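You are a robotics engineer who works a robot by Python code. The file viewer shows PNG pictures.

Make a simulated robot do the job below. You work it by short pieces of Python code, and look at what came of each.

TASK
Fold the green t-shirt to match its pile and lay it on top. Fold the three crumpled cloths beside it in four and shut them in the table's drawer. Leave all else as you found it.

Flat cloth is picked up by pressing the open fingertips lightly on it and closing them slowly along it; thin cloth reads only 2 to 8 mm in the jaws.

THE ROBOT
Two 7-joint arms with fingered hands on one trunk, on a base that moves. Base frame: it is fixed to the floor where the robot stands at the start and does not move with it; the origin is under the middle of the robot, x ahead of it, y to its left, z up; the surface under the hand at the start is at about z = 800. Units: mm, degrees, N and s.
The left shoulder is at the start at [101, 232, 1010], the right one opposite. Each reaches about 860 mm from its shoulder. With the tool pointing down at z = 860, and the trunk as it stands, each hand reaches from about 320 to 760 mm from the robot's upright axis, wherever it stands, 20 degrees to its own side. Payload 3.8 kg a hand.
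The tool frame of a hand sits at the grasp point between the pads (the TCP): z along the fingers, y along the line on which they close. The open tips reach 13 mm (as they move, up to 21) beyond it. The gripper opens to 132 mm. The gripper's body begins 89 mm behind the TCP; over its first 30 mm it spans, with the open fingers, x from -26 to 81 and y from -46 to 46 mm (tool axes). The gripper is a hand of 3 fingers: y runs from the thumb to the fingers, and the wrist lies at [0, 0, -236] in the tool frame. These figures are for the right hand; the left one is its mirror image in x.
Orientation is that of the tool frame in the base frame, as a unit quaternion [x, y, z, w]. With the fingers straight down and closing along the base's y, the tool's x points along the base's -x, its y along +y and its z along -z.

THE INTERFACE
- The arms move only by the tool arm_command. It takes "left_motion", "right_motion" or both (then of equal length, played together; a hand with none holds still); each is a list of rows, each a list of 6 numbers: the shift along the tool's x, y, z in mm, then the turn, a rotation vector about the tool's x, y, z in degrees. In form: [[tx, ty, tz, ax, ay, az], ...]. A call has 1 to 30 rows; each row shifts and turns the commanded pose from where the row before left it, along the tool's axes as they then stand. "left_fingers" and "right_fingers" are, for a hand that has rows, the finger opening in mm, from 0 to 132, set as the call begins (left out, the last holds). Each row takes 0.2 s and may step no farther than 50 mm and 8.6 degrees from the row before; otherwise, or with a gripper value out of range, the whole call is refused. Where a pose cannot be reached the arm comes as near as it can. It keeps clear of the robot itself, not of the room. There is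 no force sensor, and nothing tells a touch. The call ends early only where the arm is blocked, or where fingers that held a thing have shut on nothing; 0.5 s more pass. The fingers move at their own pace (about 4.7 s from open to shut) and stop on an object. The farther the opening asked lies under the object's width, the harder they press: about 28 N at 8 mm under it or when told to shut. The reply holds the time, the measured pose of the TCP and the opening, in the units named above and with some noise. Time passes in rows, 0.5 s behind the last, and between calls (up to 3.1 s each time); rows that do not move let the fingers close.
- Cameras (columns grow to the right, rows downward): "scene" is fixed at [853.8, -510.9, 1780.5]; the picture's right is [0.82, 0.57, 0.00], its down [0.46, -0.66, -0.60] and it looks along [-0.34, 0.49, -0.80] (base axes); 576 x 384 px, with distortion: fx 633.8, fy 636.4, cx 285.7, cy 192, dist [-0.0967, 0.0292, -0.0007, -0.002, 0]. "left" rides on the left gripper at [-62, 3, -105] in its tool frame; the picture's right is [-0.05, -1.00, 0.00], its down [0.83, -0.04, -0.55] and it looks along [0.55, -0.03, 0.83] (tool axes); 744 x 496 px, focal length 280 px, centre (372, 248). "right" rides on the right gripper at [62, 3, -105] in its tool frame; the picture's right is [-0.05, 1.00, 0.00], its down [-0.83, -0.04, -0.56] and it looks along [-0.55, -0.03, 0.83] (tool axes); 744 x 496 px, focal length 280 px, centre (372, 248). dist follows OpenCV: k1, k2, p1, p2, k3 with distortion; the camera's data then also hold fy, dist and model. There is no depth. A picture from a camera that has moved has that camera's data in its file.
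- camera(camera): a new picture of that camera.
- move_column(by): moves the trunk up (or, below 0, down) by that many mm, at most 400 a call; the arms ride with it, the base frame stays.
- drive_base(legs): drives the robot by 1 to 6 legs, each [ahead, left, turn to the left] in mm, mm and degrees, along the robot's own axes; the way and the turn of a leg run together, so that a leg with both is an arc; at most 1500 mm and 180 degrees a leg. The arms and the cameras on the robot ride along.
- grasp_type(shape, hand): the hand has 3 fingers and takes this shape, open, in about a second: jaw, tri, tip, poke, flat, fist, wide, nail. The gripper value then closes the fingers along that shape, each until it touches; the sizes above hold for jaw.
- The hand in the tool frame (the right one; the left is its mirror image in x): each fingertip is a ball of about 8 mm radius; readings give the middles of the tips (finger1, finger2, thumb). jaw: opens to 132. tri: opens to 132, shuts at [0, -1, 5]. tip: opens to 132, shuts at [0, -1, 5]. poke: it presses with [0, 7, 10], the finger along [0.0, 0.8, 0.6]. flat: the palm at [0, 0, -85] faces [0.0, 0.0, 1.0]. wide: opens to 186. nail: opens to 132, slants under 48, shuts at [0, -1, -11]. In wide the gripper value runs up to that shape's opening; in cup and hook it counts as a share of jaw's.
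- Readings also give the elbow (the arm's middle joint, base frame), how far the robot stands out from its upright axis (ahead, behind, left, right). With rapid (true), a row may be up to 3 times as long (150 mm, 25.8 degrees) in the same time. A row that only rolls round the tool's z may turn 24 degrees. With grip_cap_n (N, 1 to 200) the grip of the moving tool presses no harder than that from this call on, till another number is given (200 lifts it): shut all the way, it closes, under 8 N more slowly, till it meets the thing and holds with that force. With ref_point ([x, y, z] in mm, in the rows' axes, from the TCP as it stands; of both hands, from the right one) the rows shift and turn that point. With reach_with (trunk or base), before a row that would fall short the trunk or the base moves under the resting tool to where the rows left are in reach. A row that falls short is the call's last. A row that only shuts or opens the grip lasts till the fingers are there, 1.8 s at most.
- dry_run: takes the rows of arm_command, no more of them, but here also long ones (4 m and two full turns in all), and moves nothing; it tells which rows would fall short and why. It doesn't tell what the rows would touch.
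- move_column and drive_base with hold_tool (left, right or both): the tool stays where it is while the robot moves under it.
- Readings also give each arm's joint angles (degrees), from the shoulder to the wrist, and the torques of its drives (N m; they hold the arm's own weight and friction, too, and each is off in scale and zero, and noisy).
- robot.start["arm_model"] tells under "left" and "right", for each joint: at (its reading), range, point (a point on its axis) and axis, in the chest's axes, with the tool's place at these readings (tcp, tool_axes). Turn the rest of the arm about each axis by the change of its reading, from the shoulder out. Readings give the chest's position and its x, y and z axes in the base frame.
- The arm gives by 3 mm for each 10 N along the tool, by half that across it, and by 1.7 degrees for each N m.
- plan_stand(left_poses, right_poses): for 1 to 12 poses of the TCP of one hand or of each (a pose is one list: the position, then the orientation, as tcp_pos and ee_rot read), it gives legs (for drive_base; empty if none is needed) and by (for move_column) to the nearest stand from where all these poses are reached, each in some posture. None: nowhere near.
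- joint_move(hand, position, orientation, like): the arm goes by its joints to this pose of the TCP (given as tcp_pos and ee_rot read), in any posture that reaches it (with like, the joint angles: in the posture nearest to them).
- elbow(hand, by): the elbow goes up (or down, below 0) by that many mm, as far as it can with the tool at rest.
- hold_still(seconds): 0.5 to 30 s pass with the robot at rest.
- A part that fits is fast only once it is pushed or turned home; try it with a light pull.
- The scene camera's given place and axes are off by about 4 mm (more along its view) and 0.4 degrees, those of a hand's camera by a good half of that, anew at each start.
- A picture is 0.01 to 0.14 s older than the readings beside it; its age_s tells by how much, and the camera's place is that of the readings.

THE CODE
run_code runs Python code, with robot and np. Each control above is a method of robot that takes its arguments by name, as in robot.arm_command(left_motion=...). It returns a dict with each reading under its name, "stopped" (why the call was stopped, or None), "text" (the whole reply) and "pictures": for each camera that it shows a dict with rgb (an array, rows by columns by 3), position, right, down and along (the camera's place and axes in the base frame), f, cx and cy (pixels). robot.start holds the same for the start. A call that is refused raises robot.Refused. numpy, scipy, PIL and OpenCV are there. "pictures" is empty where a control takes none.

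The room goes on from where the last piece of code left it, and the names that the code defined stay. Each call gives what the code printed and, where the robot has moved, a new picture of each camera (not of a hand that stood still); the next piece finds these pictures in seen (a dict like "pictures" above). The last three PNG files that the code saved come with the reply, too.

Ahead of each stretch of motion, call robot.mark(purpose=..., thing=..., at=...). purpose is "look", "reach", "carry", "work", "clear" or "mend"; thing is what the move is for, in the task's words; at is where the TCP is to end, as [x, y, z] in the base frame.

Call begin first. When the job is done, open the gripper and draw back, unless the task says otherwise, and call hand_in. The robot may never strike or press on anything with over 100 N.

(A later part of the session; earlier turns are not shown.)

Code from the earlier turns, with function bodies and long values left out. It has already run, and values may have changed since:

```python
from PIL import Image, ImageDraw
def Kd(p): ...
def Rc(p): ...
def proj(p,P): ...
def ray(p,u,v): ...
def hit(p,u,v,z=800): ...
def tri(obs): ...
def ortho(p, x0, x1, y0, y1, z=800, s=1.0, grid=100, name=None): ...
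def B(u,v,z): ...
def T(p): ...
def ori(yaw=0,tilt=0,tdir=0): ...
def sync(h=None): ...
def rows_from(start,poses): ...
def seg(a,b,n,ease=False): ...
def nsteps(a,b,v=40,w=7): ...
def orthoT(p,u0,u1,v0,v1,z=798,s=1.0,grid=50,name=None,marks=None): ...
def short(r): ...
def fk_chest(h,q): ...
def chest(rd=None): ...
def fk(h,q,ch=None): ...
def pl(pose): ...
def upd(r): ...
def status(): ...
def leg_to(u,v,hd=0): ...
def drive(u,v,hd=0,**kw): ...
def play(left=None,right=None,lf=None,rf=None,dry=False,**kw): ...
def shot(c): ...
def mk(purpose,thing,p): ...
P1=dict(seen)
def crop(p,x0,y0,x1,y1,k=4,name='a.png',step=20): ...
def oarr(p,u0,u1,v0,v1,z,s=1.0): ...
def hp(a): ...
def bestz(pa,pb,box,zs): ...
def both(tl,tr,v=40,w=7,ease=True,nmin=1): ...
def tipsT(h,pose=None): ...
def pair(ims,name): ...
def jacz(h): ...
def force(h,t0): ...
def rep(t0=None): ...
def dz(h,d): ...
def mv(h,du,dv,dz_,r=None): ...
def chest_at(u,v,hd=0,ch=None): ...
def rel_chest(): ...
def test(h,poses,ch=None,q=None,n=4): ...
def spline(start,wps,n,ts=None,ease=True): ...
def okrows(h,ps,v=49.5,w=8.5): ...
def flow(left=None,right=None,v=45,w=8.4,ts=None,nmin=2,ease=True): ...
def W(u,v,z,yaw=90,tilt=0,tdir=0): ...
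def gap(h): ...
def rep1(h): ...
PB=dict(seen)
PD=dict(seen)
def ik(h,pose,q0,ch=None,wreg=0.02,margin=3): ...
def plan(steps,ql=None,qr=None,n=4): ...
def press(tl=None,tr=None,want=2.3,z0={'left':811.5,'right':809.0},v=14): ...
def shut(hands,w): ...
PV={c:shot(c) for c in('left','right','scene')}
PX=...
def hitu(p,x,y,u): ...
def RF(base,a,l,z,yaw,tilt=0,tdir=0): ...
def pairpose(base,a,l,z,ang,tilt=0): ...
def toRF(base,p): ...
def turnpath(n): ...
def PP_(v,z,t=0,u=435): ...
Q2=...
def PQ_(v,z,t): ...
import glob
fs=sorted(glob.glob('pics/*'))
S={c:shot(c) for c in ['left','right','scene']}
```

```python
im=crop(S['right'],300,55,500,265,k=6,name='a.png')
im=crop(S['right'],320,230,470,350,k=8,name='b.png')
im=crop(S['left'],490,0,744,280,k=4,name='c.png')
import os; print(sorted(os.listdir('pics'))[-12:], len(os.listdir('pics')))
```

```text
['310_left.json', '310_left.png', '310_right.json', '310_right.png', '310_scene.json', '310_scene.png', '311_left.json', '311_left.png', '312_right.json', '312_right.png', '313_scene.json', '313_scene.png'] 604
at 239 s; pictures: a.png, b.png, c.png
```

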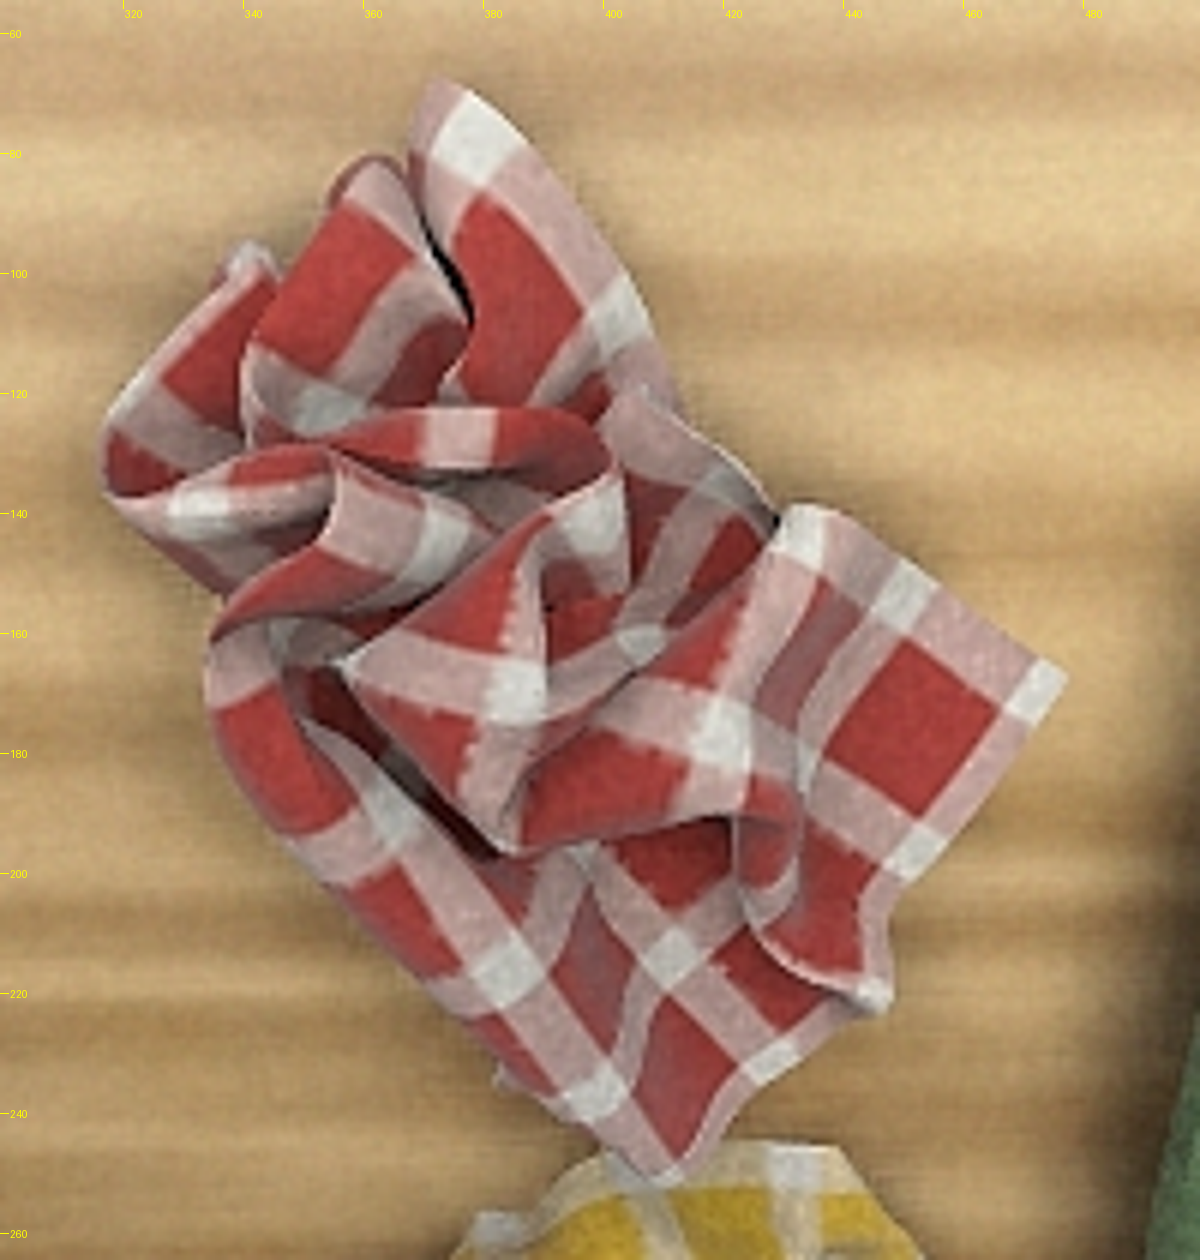

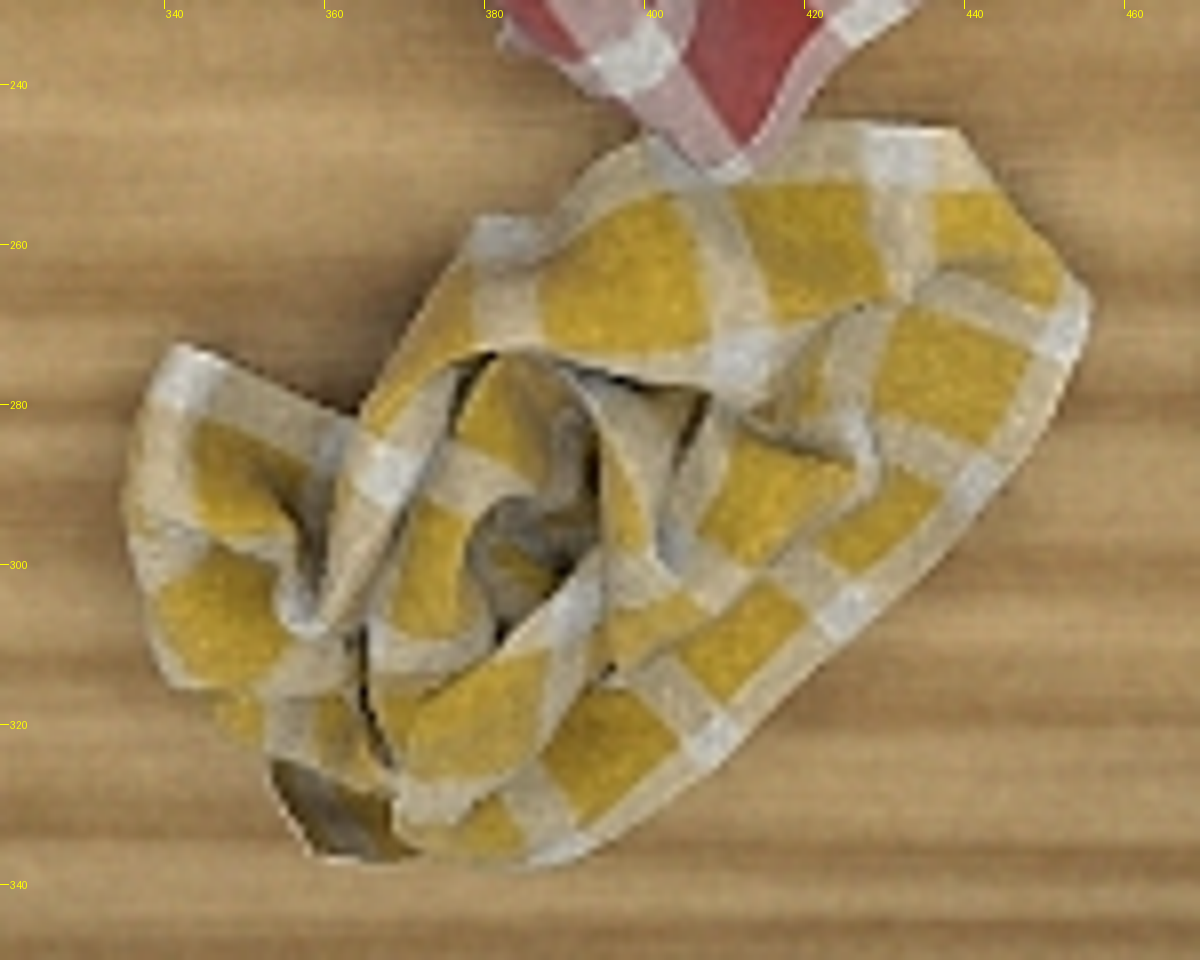

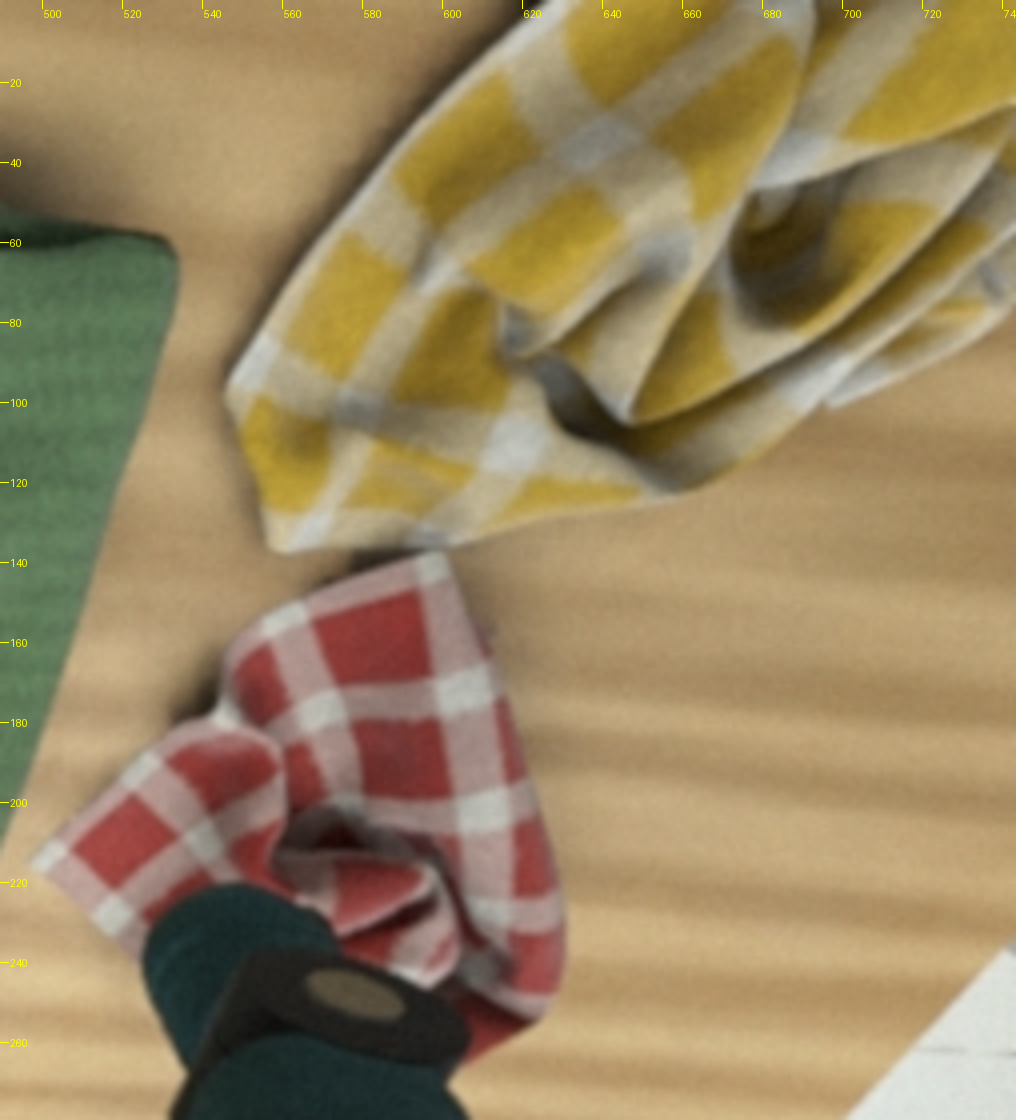

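```python
import json,glob
def loadpic(fn):
    j=json.load(open(fn[:-4]+'.json')); j['rgb']=np.array(Image.open(fn).convert('RGB')); return j
fs=sorted(glob.glob('pics/*_left.png')+glob.glob('pics/*_right.png'))
print(len(fs)); j=loadpic(fs[-1]); print({k:v for k,v in j.items() if k!='rgb'})
P0=np.array([B(u,v,800) for u in (700,800,900) for v in (-450,-550,-650,-750)])
cand=[]
for fn in fs:
    p=loadpic(fn)
    uv=proj(p,P0)
    ok=np.isfinite(uv).all(1)&(uv[:,0]>0)&(uv[:,0]<744)&(uv[:,1]>0)&(uv[:,1]<400)
    if ok.sum()>=10:
        d=np.linalg.norm(np.array(p['position'])-P0.mean(0)); cand.append((d,fn,ok.sum(),np.round(T(np.array(p['position'])))))
cand.sort(key=lambda x:x[0])
for c in cand[:25]: print(c)
```

```text
196
{'position': [376.4, -968.9, 1204.0], 'right': [-0.1063, 0.9944, 0.0002], 'down': [0.8252, 0.0881, 0.5579], 'along': [0.5548, 0.0595, -0.8299], 'f': 279.9, 'cx': 372.0, 'cy': 248.0, 'age_s': 0.045}
(np.float64(645.5348564475831), 'pics/289_right.png', np.int64(12), array([ 264., -609., 1159.]))
(np.float64(645.5348564475831), 'pics/291_right.png', np.int64(12), array([ 264., -609., 1159.]))
(np.float64(747.718080717918), 'pics/283_right.png', np.int64(12), array([ 272., -375., 1279.]))
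(np.float64(747.7741506736131), 'pics/285_right.png', np.int64(12), array([ 272., -375., 1279.]))
(np.float64(822.8503573543153), 'pics/309_right.png', np.int64(12), array([  217., -1017.,  1204.]))
(np.float64(822.8503573543153), 'pics/310_right.png', np.int64(12), array([  217., -1017.,  1204.]))
(np.float64(822.8503573543153), 'pics/312_right.png', np.int64(12), array([  217., -1017.,  1204.]))
(np.float64(991.1486299691761), 'pics/275_left.png', np.int64(12), array([ 169.,   21., 1245.]))
(np.float64(1049.1390945336461), 'pics/251_left.png', np.int64(12), array([175., 231., 941.]))
(np.float64(1049.2792014452548), 'pics/248_left.png', np.int64(12), array([175., 231., 941.]))
(np.float64(1050.5726119142482), 'pics/278_left.png', np.int64(12), array([ 292.,  185., 1279.]))
(np.float64(1149.8699100482904), 'pics/098_left.png', np.int64(12), array([  80.,  202., 1201.]))
(np.float64(1197.2715213898466), 'pics/106_left.png', np.int64(12), array([ -18.,  201., 1150.]))
(np.float64(1256.939219704862), 'pics/103_left.png', np.int64(12), array([ -22.,  200., 1314.]))
(np.float64(1386.613625734684), 'pics/109_left.png', np.int64(12), array([-275.,  202., 1150.]))
at 239 s; pictures: none, as the robot has not moved
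```

```python
for n,fn in zip('abc',['pics/289_right.png','pics/283_right.png','pics/275_left.png']):
    Image.open(fn).resize((1488,992),Image.BICUBIC).save(n+'.png')
```

```text
at 239 s; pictures: a.png, b.png, c.png
```

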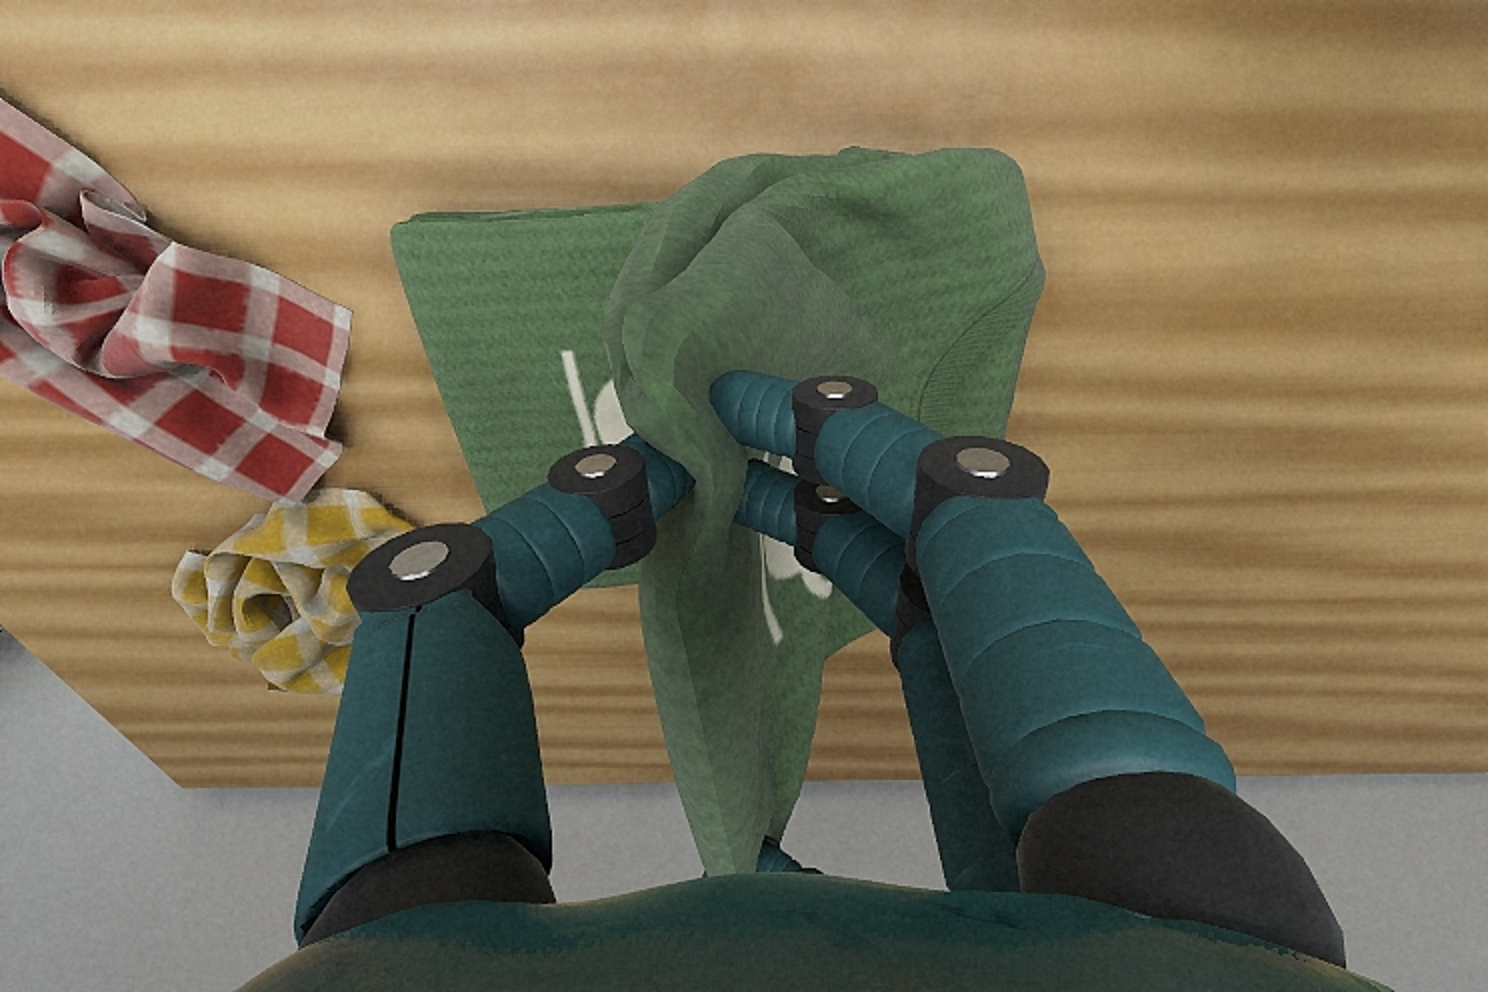

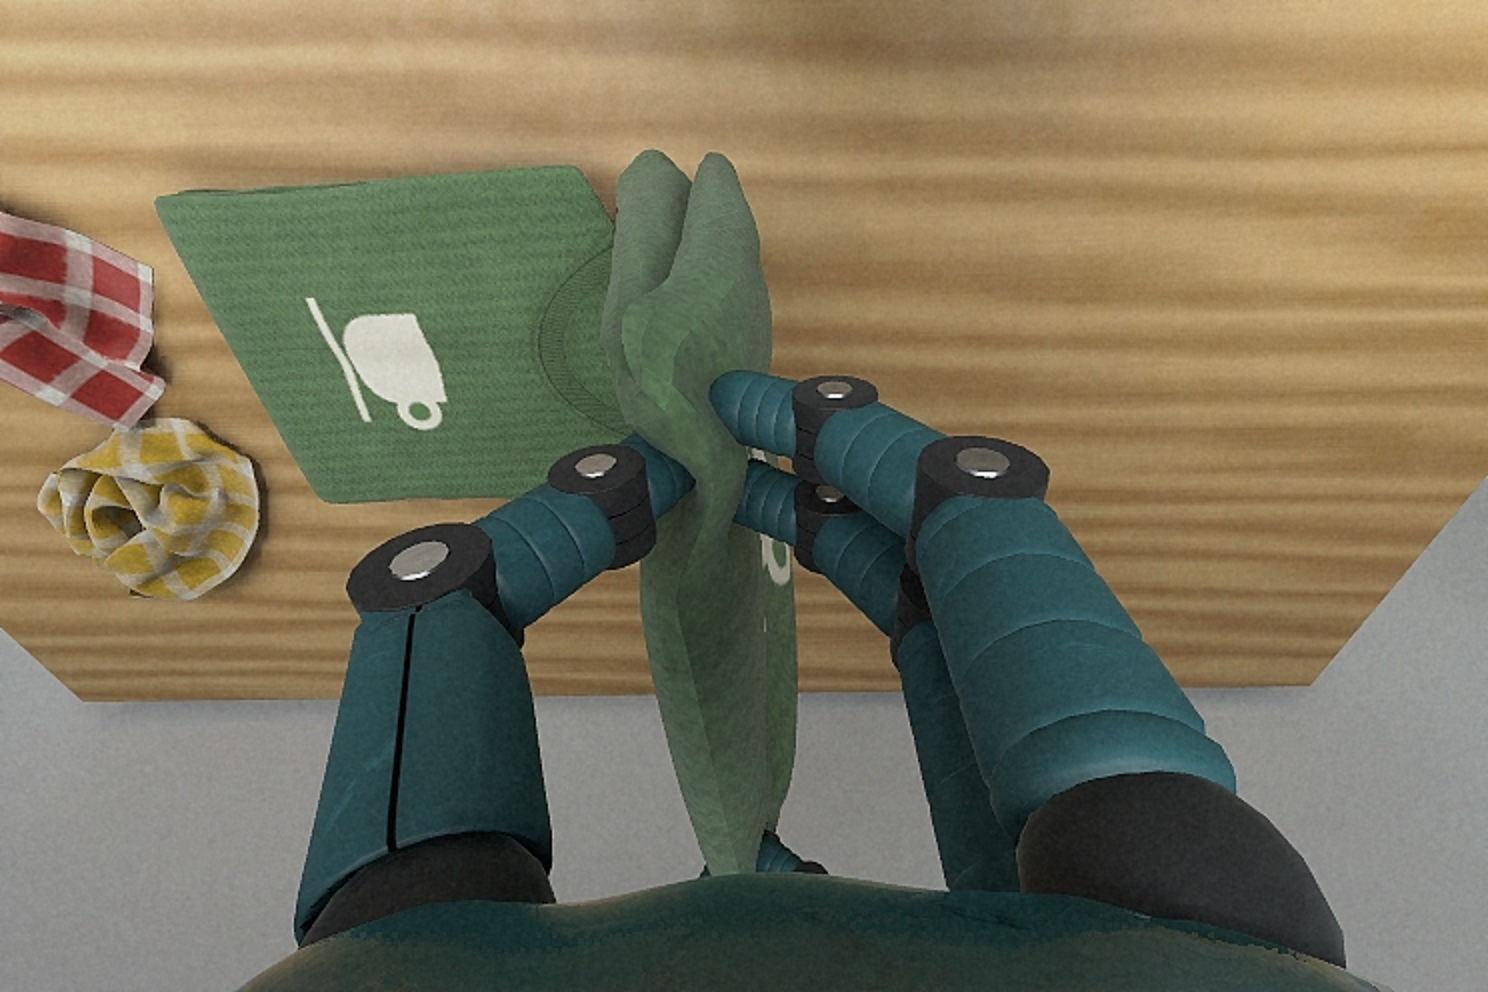

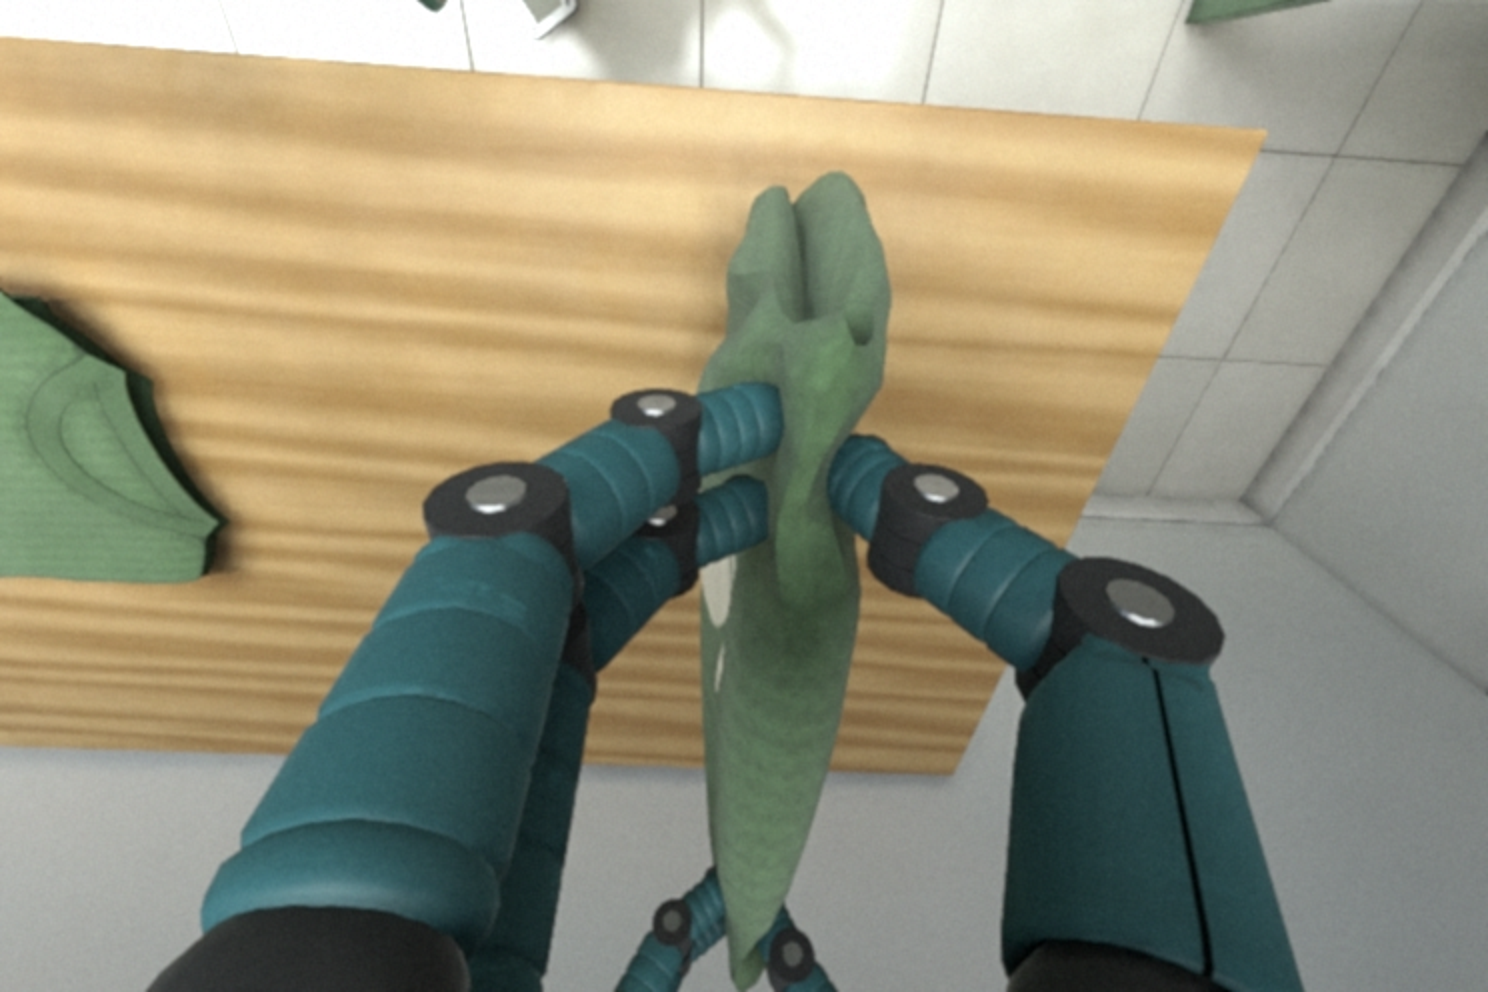

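```python
def best(P0,nmin,lim=496):
    cand=[]
    for fn in fs:
        j=json.load(open(fn[:-4]+'.json')); j['rgb']=np.zeros((496,744,3),np.uint8)
        uv=proj(j,P0)
        ok=np.isfinite(uv).all(1)&(uv[:,0]>0)&(uv[:,0]<744)&(uv[:,1]>0)&(uv[:,1]<lim)
        if ok.sum()>=nmin:
            cand.append((round(float(np.linalg.norm(np.array(j['position'])-P0.mean(0)))),fn,int(ok.sum()),np.round(T(np.array(j['position']))).tolist(),np.round(uv[ok].mean(0)).tolist()))
    return sorted(cand)
for c in best(np.array([B(u,v,0) for u in (300,600,850) for v in (-700,-1000,-1300)]),7,440): print(c)
print()
for c in best(np.array([B(u,v,800) for u in (-900,-600,-300) for v in (1000,1200,1400)]),7,440): print(c)
```

```text
(1036, 'pics/296_right.png', 8, [264.0, -822.0, 969.0], [209.0, 198.0])
(1036, 'pics/298_right.png', 8, [264.0, -822.0, 969.0], [209.0, 198.0])
(1086, 'pics/303_right.png', 9, [264.0, -831.0, 1024.0], [330.0, 160.0])
(1086, 'pics/304_right.png', 9, [264.0, -831.0, 1024.0], [330.0, 160.0])
(1191, 'pics/238_left.png', 9, [171.0, -367.0, 920.0], [192.0, 181.0])
(1212, 'pics/232_left.png', 9, [170.0, -379.0, 954.0], [199.0, 180.0])
(1212, 'pics/235_left.png', 9, [170.0, -379.0, 954.0], [199.0, 180.0])
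(1259, 'pics/309_right.png', 9, [217.0, -1017.0, 1204.0], [381.0, 157.0])
(1259, 'pics/310_right.png', 9, [217.0, -1017.0, 1204.0], [381.0, 157.0])
(1259, 'pics/312_right.png', 9, [217.0, -1017.0, 1204.0], [381.0, 157.0])
(1264, 'pics/289_right.png', 9, [264.0, -609.0, 1159.0], [279.0, 154.0])
(1264, 'pics/291_right.png', 9, [264.0, -609.0, 1159.0], [279.0, 154.0])
(1281, 'pics/020_right.png', 9, [280.0, -351.0, 1062.0], [203.0, 163.0])
(1289, 'pics/000_right.png', 9, [435.0, -285.0, 1062.0], [191.0, 152.0])
(1289, 'pics/001_right.png', 9, [435.0, -285.0, 1062.0], [191.0, 152.0])
(1289, 'pics/005_right.png', 9, [435.0, -285.0, 1062.0], [191.0, 152.0])
(1289, 'pics/010_right.png', 9, [435.0, -285.0, 1062.0], [191.0, 152.0])
(1289, 'pics/017_right.png', 9, [435.0, -285.0, 1062.0], [191.0, 152.0])
(1413, 'pics/264_left.png', 7, [165.0, -54.0, 963.0], [96.0, 192.0])
(1413, 'pics/267_left.png', 7, [165.0, -54.0, 963.0], [96.0, 192.0])
(1458, 'pics/283_right.png', 9, [272.0, -375.0, 1279.0], [234.0, 147.0])
(1458, 'pics/285_right.png', 9, [272.0, -375.0, 1279.0], [234.0, 147.0])
(1497, 'pics/206_left.png', 9, [670.0, 180.0, 917.0], [346.0, 338.0])
(1497, 'pics/209_left.png', 9, [670.0, 180.0, 917.0], [346.0, 338.0])
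(1503, 'pics/124_left.png', 9, [627.0, 152.0, 964.0], [352.0, 327.0])
(1503, 'pics/127_left.png', 9, [627.0, 152.0, 964.0], [352.0, 327.0])
(1506, 'pics/072_left.png', 9, [437.0, 184.0, 919.0], [387.0, 340.0])
(1506, 'pics/074_left.png', 9, [438.0, 184.0, 919.0], [388.0, 339.0])
(1508, 'pics/062_left.png', 9, [443.0, 184.0, 924.0], [386.0, 339.0])
(1510, 'pics/084_left.png', 9, [663.0, 197.0, 917.0], [348.0, 341.0])
(1510, 'pics/087_left.png', 9, [663.0, 197.0, 918.0], [348.0, 341.0])
(1514, 'pics/200_left.png', 9, [667.0, 180.0, 945.0], [348.0, 333.0])
(1514, 'pics/203_left.png', 9, [667.0, 180.0, 945.0], [348.0, 333.0])
(1516, 'pics/064_left.png', 9, [438.0, 184.0, 935.0], [387.0, 338.0])
(1516, 'pics/067_left.png', 9, [438.0, 184.0, 935.0], [387.0, 338.0])
(1518, 'pics/153_left.png', 7, [375.0, 190.0, 920.0], [508.0, 384.0])
(1518, 'pics/156_left.png', 7, [375.0, 190.0, 920.0], [507.0, 384.0])
(1519, 'pics/187_left.png', 9, [358.0, 188.0, 919.0], [406.0, 341.0])
(1522, 'pics/056_left.png', 9, [441.0, 183.0, 947.0], [386.0, 336.0])
(1522, 'pics/059_left.png', 9, [441.0, 183.0, 947.0], [386.0, 336.0])
(1523, 'pics/184_left.png', 9, [333.0, 188.0, 920.0], [413.0, 341.0])
(1523, 'pics/185_left.png', 9, [333.0, 188.0, 920.0], [413.0, 341.0])
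(1525, 'pics/089_left.png', 9, [661.0, 197.0, 942.0], [349.0, 337.0])
(1525, 'pics/092_left.png', 9, [661.0, 197.0, 942.0], [349.0, 337.0])
(1525, 'pics/094_left.png', 9, [661.0, 197.0, 942.0], [349.0, 337.0])
(1529, 'pics/076_left.png', 9, [430.0, 186.0, 953.0], [389.0, 334.0])
(1531, 'pics/046_left.png', 8, [415.0, 212.0, 920.0], [506.0, 387.0])
(1531, 'pics/142_left.png', 9, [198.0, 163.0, 917.0], [419.0, 343.0])
(1532, 'pics/173_left.png', 9, [352.0, 190.0, 937.0], [365.0, 333.0])
(1532, 'pics/176_left.png', 9, [352.0, 190.0, 937.0], [365.0, 333.0])
(1532, 'pics/214_left.png', 9, [293.0, 180.0, 933.0], [323.0, 331.0])
(1532, 'pics/217_left.png', 9, [292.0, 180.0, 933.0], [323.0, 331.0])
(1534, 'pics/166_left.png', 9, [370.0, 190.0, 945.0], [449.0, 352.0])
(1534, 'pics/169_left.png', 9, [369.0, 190.0, 945.0], [449.0, 352.0])
(1536, 'pics/219_left.png', 9, [267.0, 180.0, 931.0], [328.0, 329.0])
(1536, 'pics/222_left.png', 9, [267.0, 180.0, 931.0], [328.0, 329.0])
(1542, 'pics/029_left.png', 9, [189.0, 175.0, 918.0], [439.0, 340.0])
(1542, 'pics/031_left.png', 9, [189.0, 175.0, 918.0], [438.0, 339.0])
(1542, 'pics/162_left.png', 9, [305.0, 202.0, 925.0], [435.0, 349.0])
(1542, 'pics/164_left.png', 9, [305.0, 202.0, 925.0], [434.0, 349.0])
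(1543, 'pics/026_left.png', 9, [189.0, 175.0, 919.0], [439.0, 340.0])
(1543, 'pics/079_left.png', 9, [658.0, 181.0, 991.0], [346.0, 326.0])
(1543, 'pics/082_left.png', 9, [658.0, 181.0, 991.0], [346.0, 326.0])
(1544, 'pics/179_left.png', 9, [480.0, 180.0, 990.0], [381.0, 328.0])
(1544, 'pics/182_left.png', 9, [480.0, 180.0, 990.0], [381.0, 328.0])
(1544, 'pics/189_left.png', 9, [466.0, 179.0, 990.0], [383.0, 328.0])
(1545, 'pics/191_left.png', 9, [466.0, 180.0, 990.0], [383.0, 328.0])
(1549, 'pics/136_left.png', 9, [193.0, 163.0, 945.0], [420.0, 339.0])
(1549, 'pics/139_left.png', 9, [193.0, 163.0, 945.0], [420.0, 339.0])
(1555, 'pics/023_left.png', 9, [189.0, 167.0, 949.0], [437.0, 334.0])
(1556, 'pics/054_left.png', 9, [439.0, 207.0, 971.0], [337.0, 332.0])
(1556, 'pics/194_left.png', 9, [235.0, 202.0, 926.0], [387.0, 332.0])
(1556, 'pics/196_left.png', 9, [235.0, 202.0, 926.0], [387.0, 332.0])
(1558, 'pics/034_left.png', 9, [181.0, 177.0, 937.0], [439.0, 337.0])
(1568, 'pics/158_left.png', 9, [271.0, 167.0, 1000.0], [420.0, 325.0])
(1568, 'pics/160_left.png', 9, [271.0, 167.0, 1000.0], [420.0, 325.0])
(1570, 'pics/050_left.png', 9, [481.0, 202.0, 1004.0], [407.0, 333.0])
(1600, 'pics/225_left.png', 9, [240.0, 198.0, 1005.0], [423.0, 329.0])
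(1600, 'pics/228_left.png', 9, [240.0, 198.0, 1005.0], [423.0, 329.0])
(1602, 'pics/248_left.png', 9, [175.0, 231.0, 941.0], [198.0, 149.0])
(1602, 'pics/251_left.png', 9, [175.0, 231.0, 941.0], [198.0, 149.0])
(1607, 'pics/242_left.png', 7, [166.0, 131.0, 1063.0], [102.0, 176.0])
(1607, 'pics/245_left.png', 7, [166.0, 131.0, 1063.0], [102.0, 176.0])
(1623, 'pics/145_left.png', 9, [0.0, 190.0, 937.0], [471.0, 342.0])
(1623, 'pics/148_left.png', 9, [1.0, 190.0, 937.0], [471.0, 342.0])
(1624, 'pics/042_left.png', 9, [300.0, 212.0, 1042.0], [430.0, 330.0])
(1635, 'pics/038_left.png', 9, [16.0, 213.0, 937.0], [469.0, 343.0])
(1663, 'pics/275_left.png', 9, [169.0, 21.0, 1245.0], [132.0, 154.0])
(1702, 'pics/130_left.png', 9, [637.0, 397.0, 971.0], [350.0, 356.0])
(1702, 'pics/132_left.png', 9, [637.0, 397.0, 971.0], [350.0, 356.0])
(1768, 'pics/106_left.png', 9, [-18.0, 201.0, 1150.0], [321.0, 292.0])
(1768, 'pics/278_left.png', 9, [292.0, 185.0, 1279.0], [461.0, 281.0])
(1772, 'pics/098_left.png', 9, [80.0, 202.0, 1201.0], [303.0, 295.0])
(1872, 'pics/109_left.png', 9, [-275.0, 202.0, 1150.0], [355.0, 278.0])
(1880, 'pics/103_left.png', 9, [-22.0, 200.0, 1314.0], [224.0, 296.0])
at 239 s; pictures: none, as the robot has not moved
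```

```python
for n,fn in zip('abc',['pics/109_left.png','pics/109_right.png','pics/103_right.png']):
    Image.open(fn).resize((1488,992),Image.BICUBIC).save(n+'.png')
```

```text
at 239 s; pictures: a.png, b.png, c.png
```

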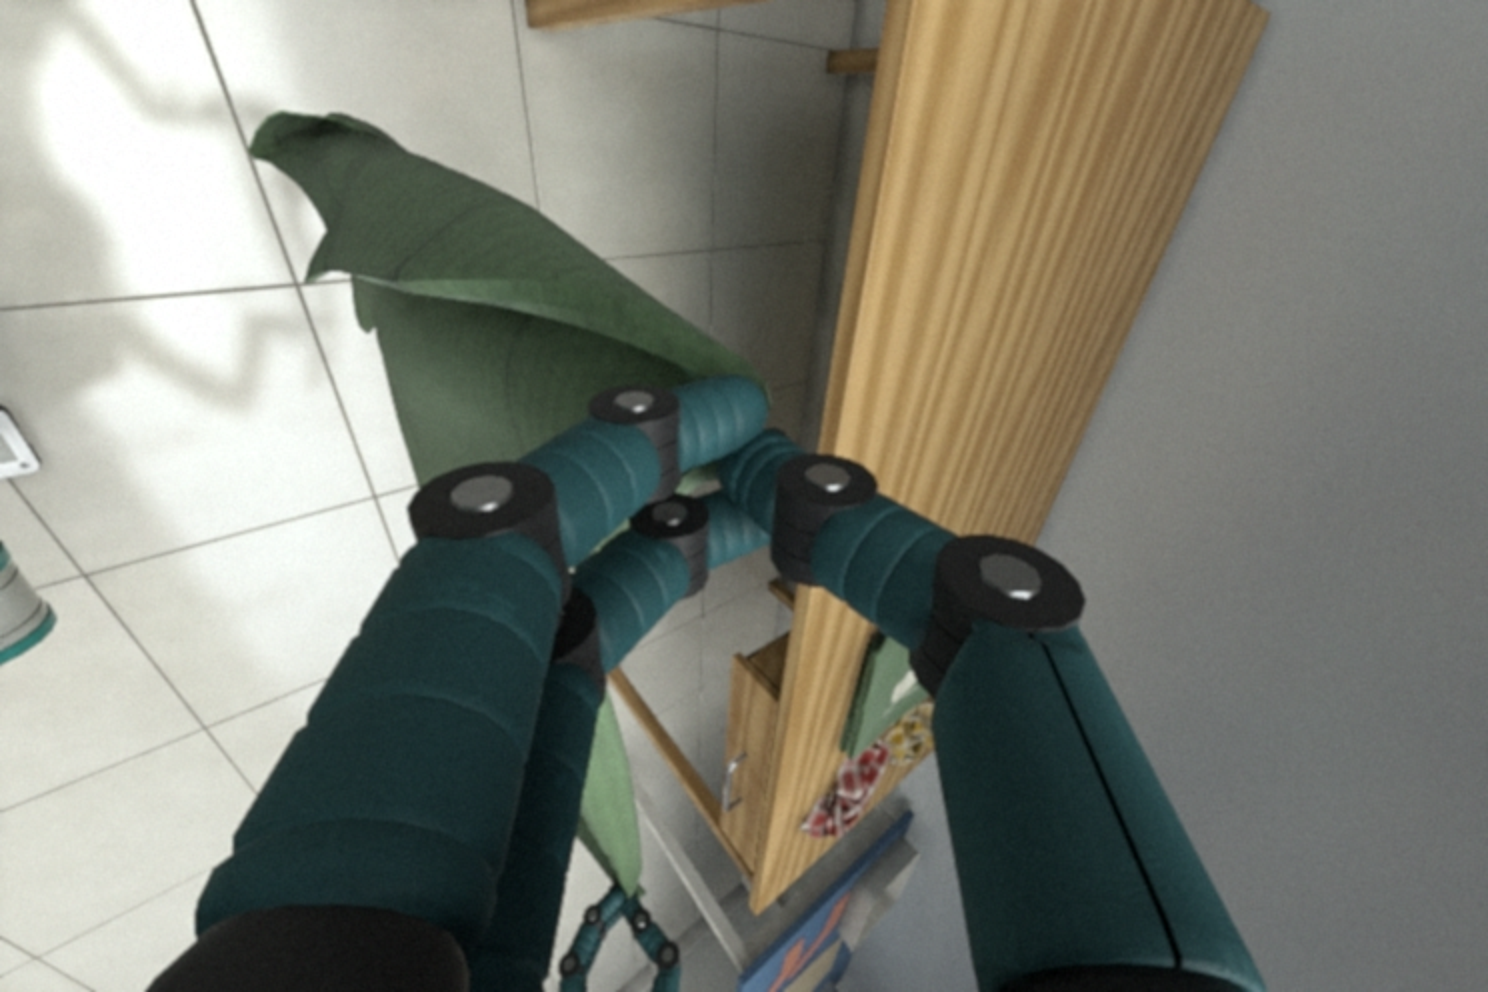

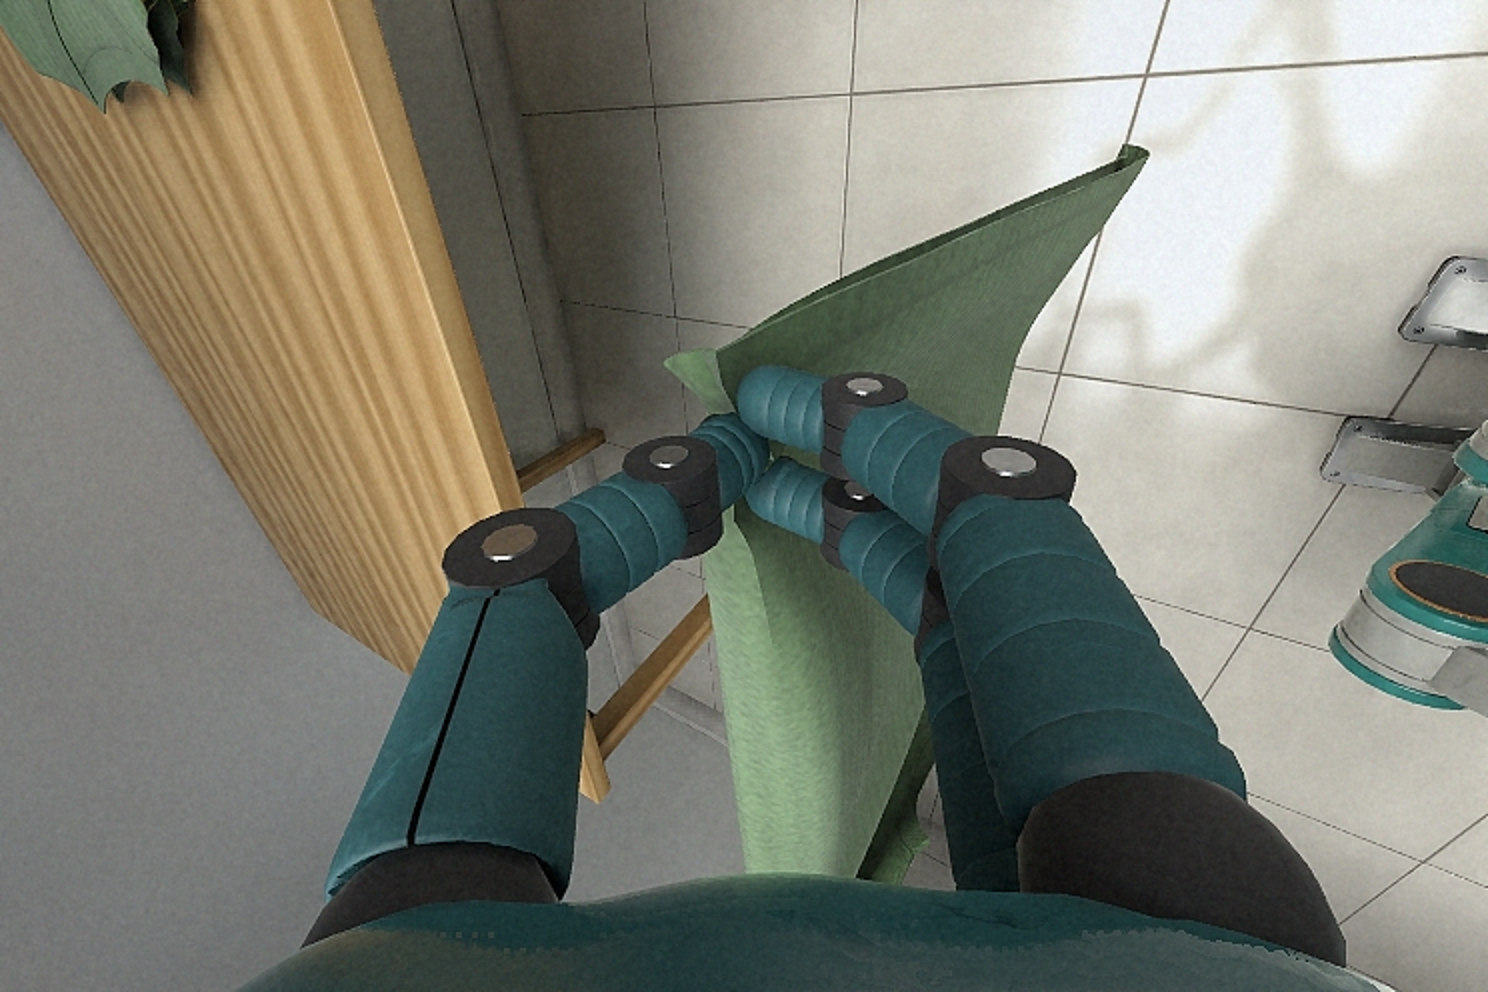

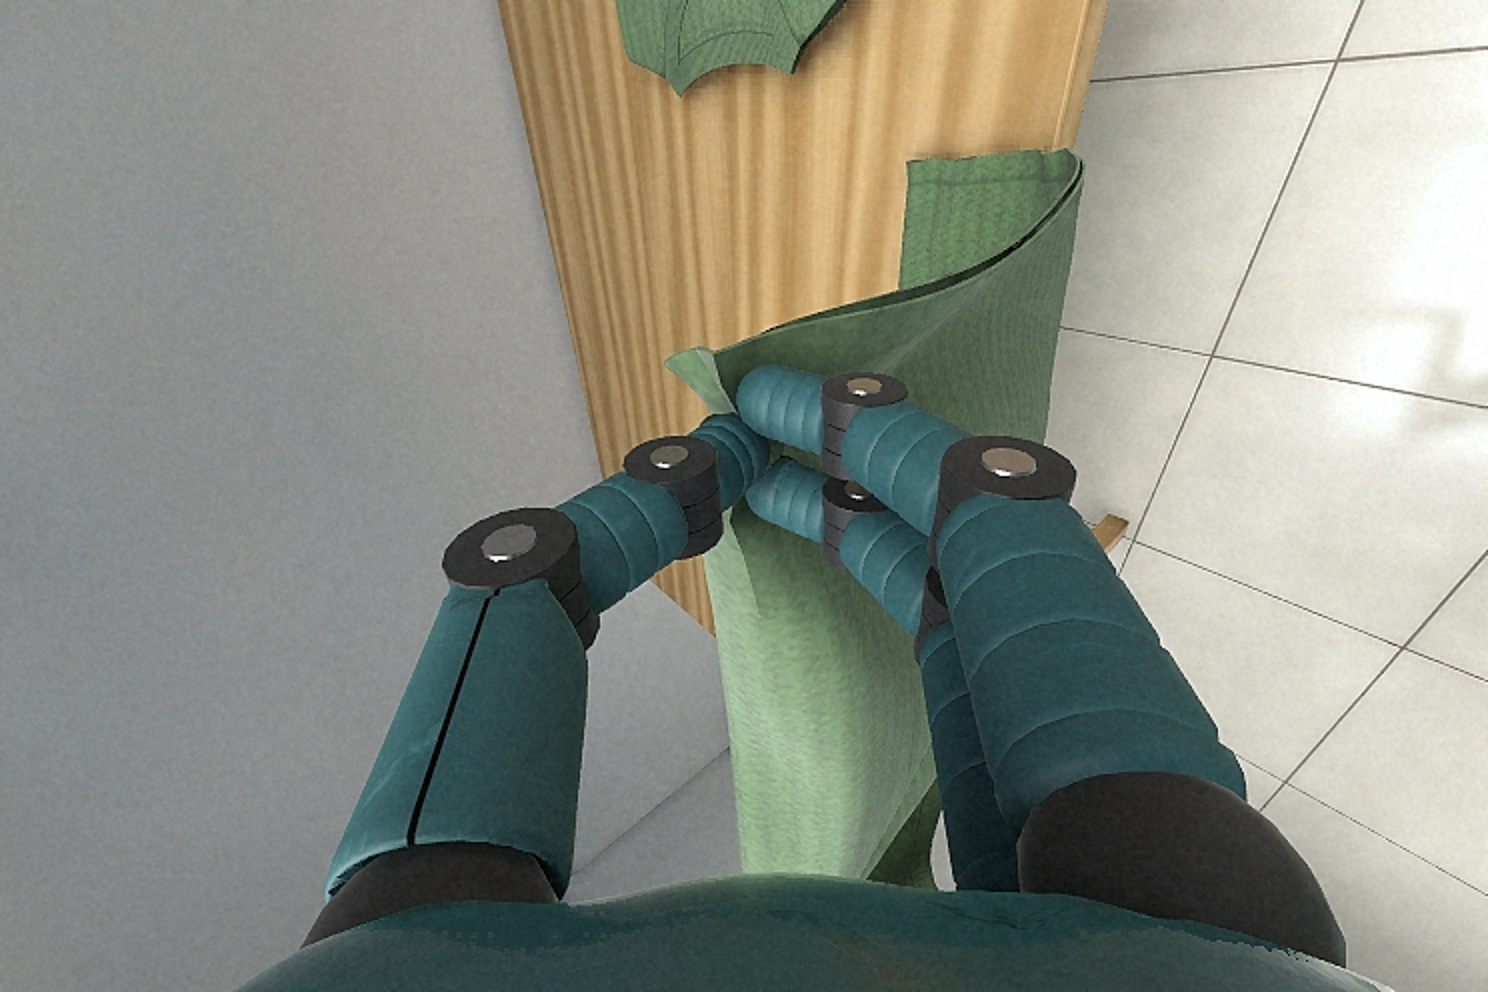

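```python
for n,fn in zip('abc',['pics/000_left.png','pics/000_right.png','pics/000_scene.png']):
    im=Image.open(fn); im.resize((im.width*2,im.height*2),Image.BICUBIC).save(n+'.png')
```

```text
at 239 s; pictures: a.png, b.png, c.png
```

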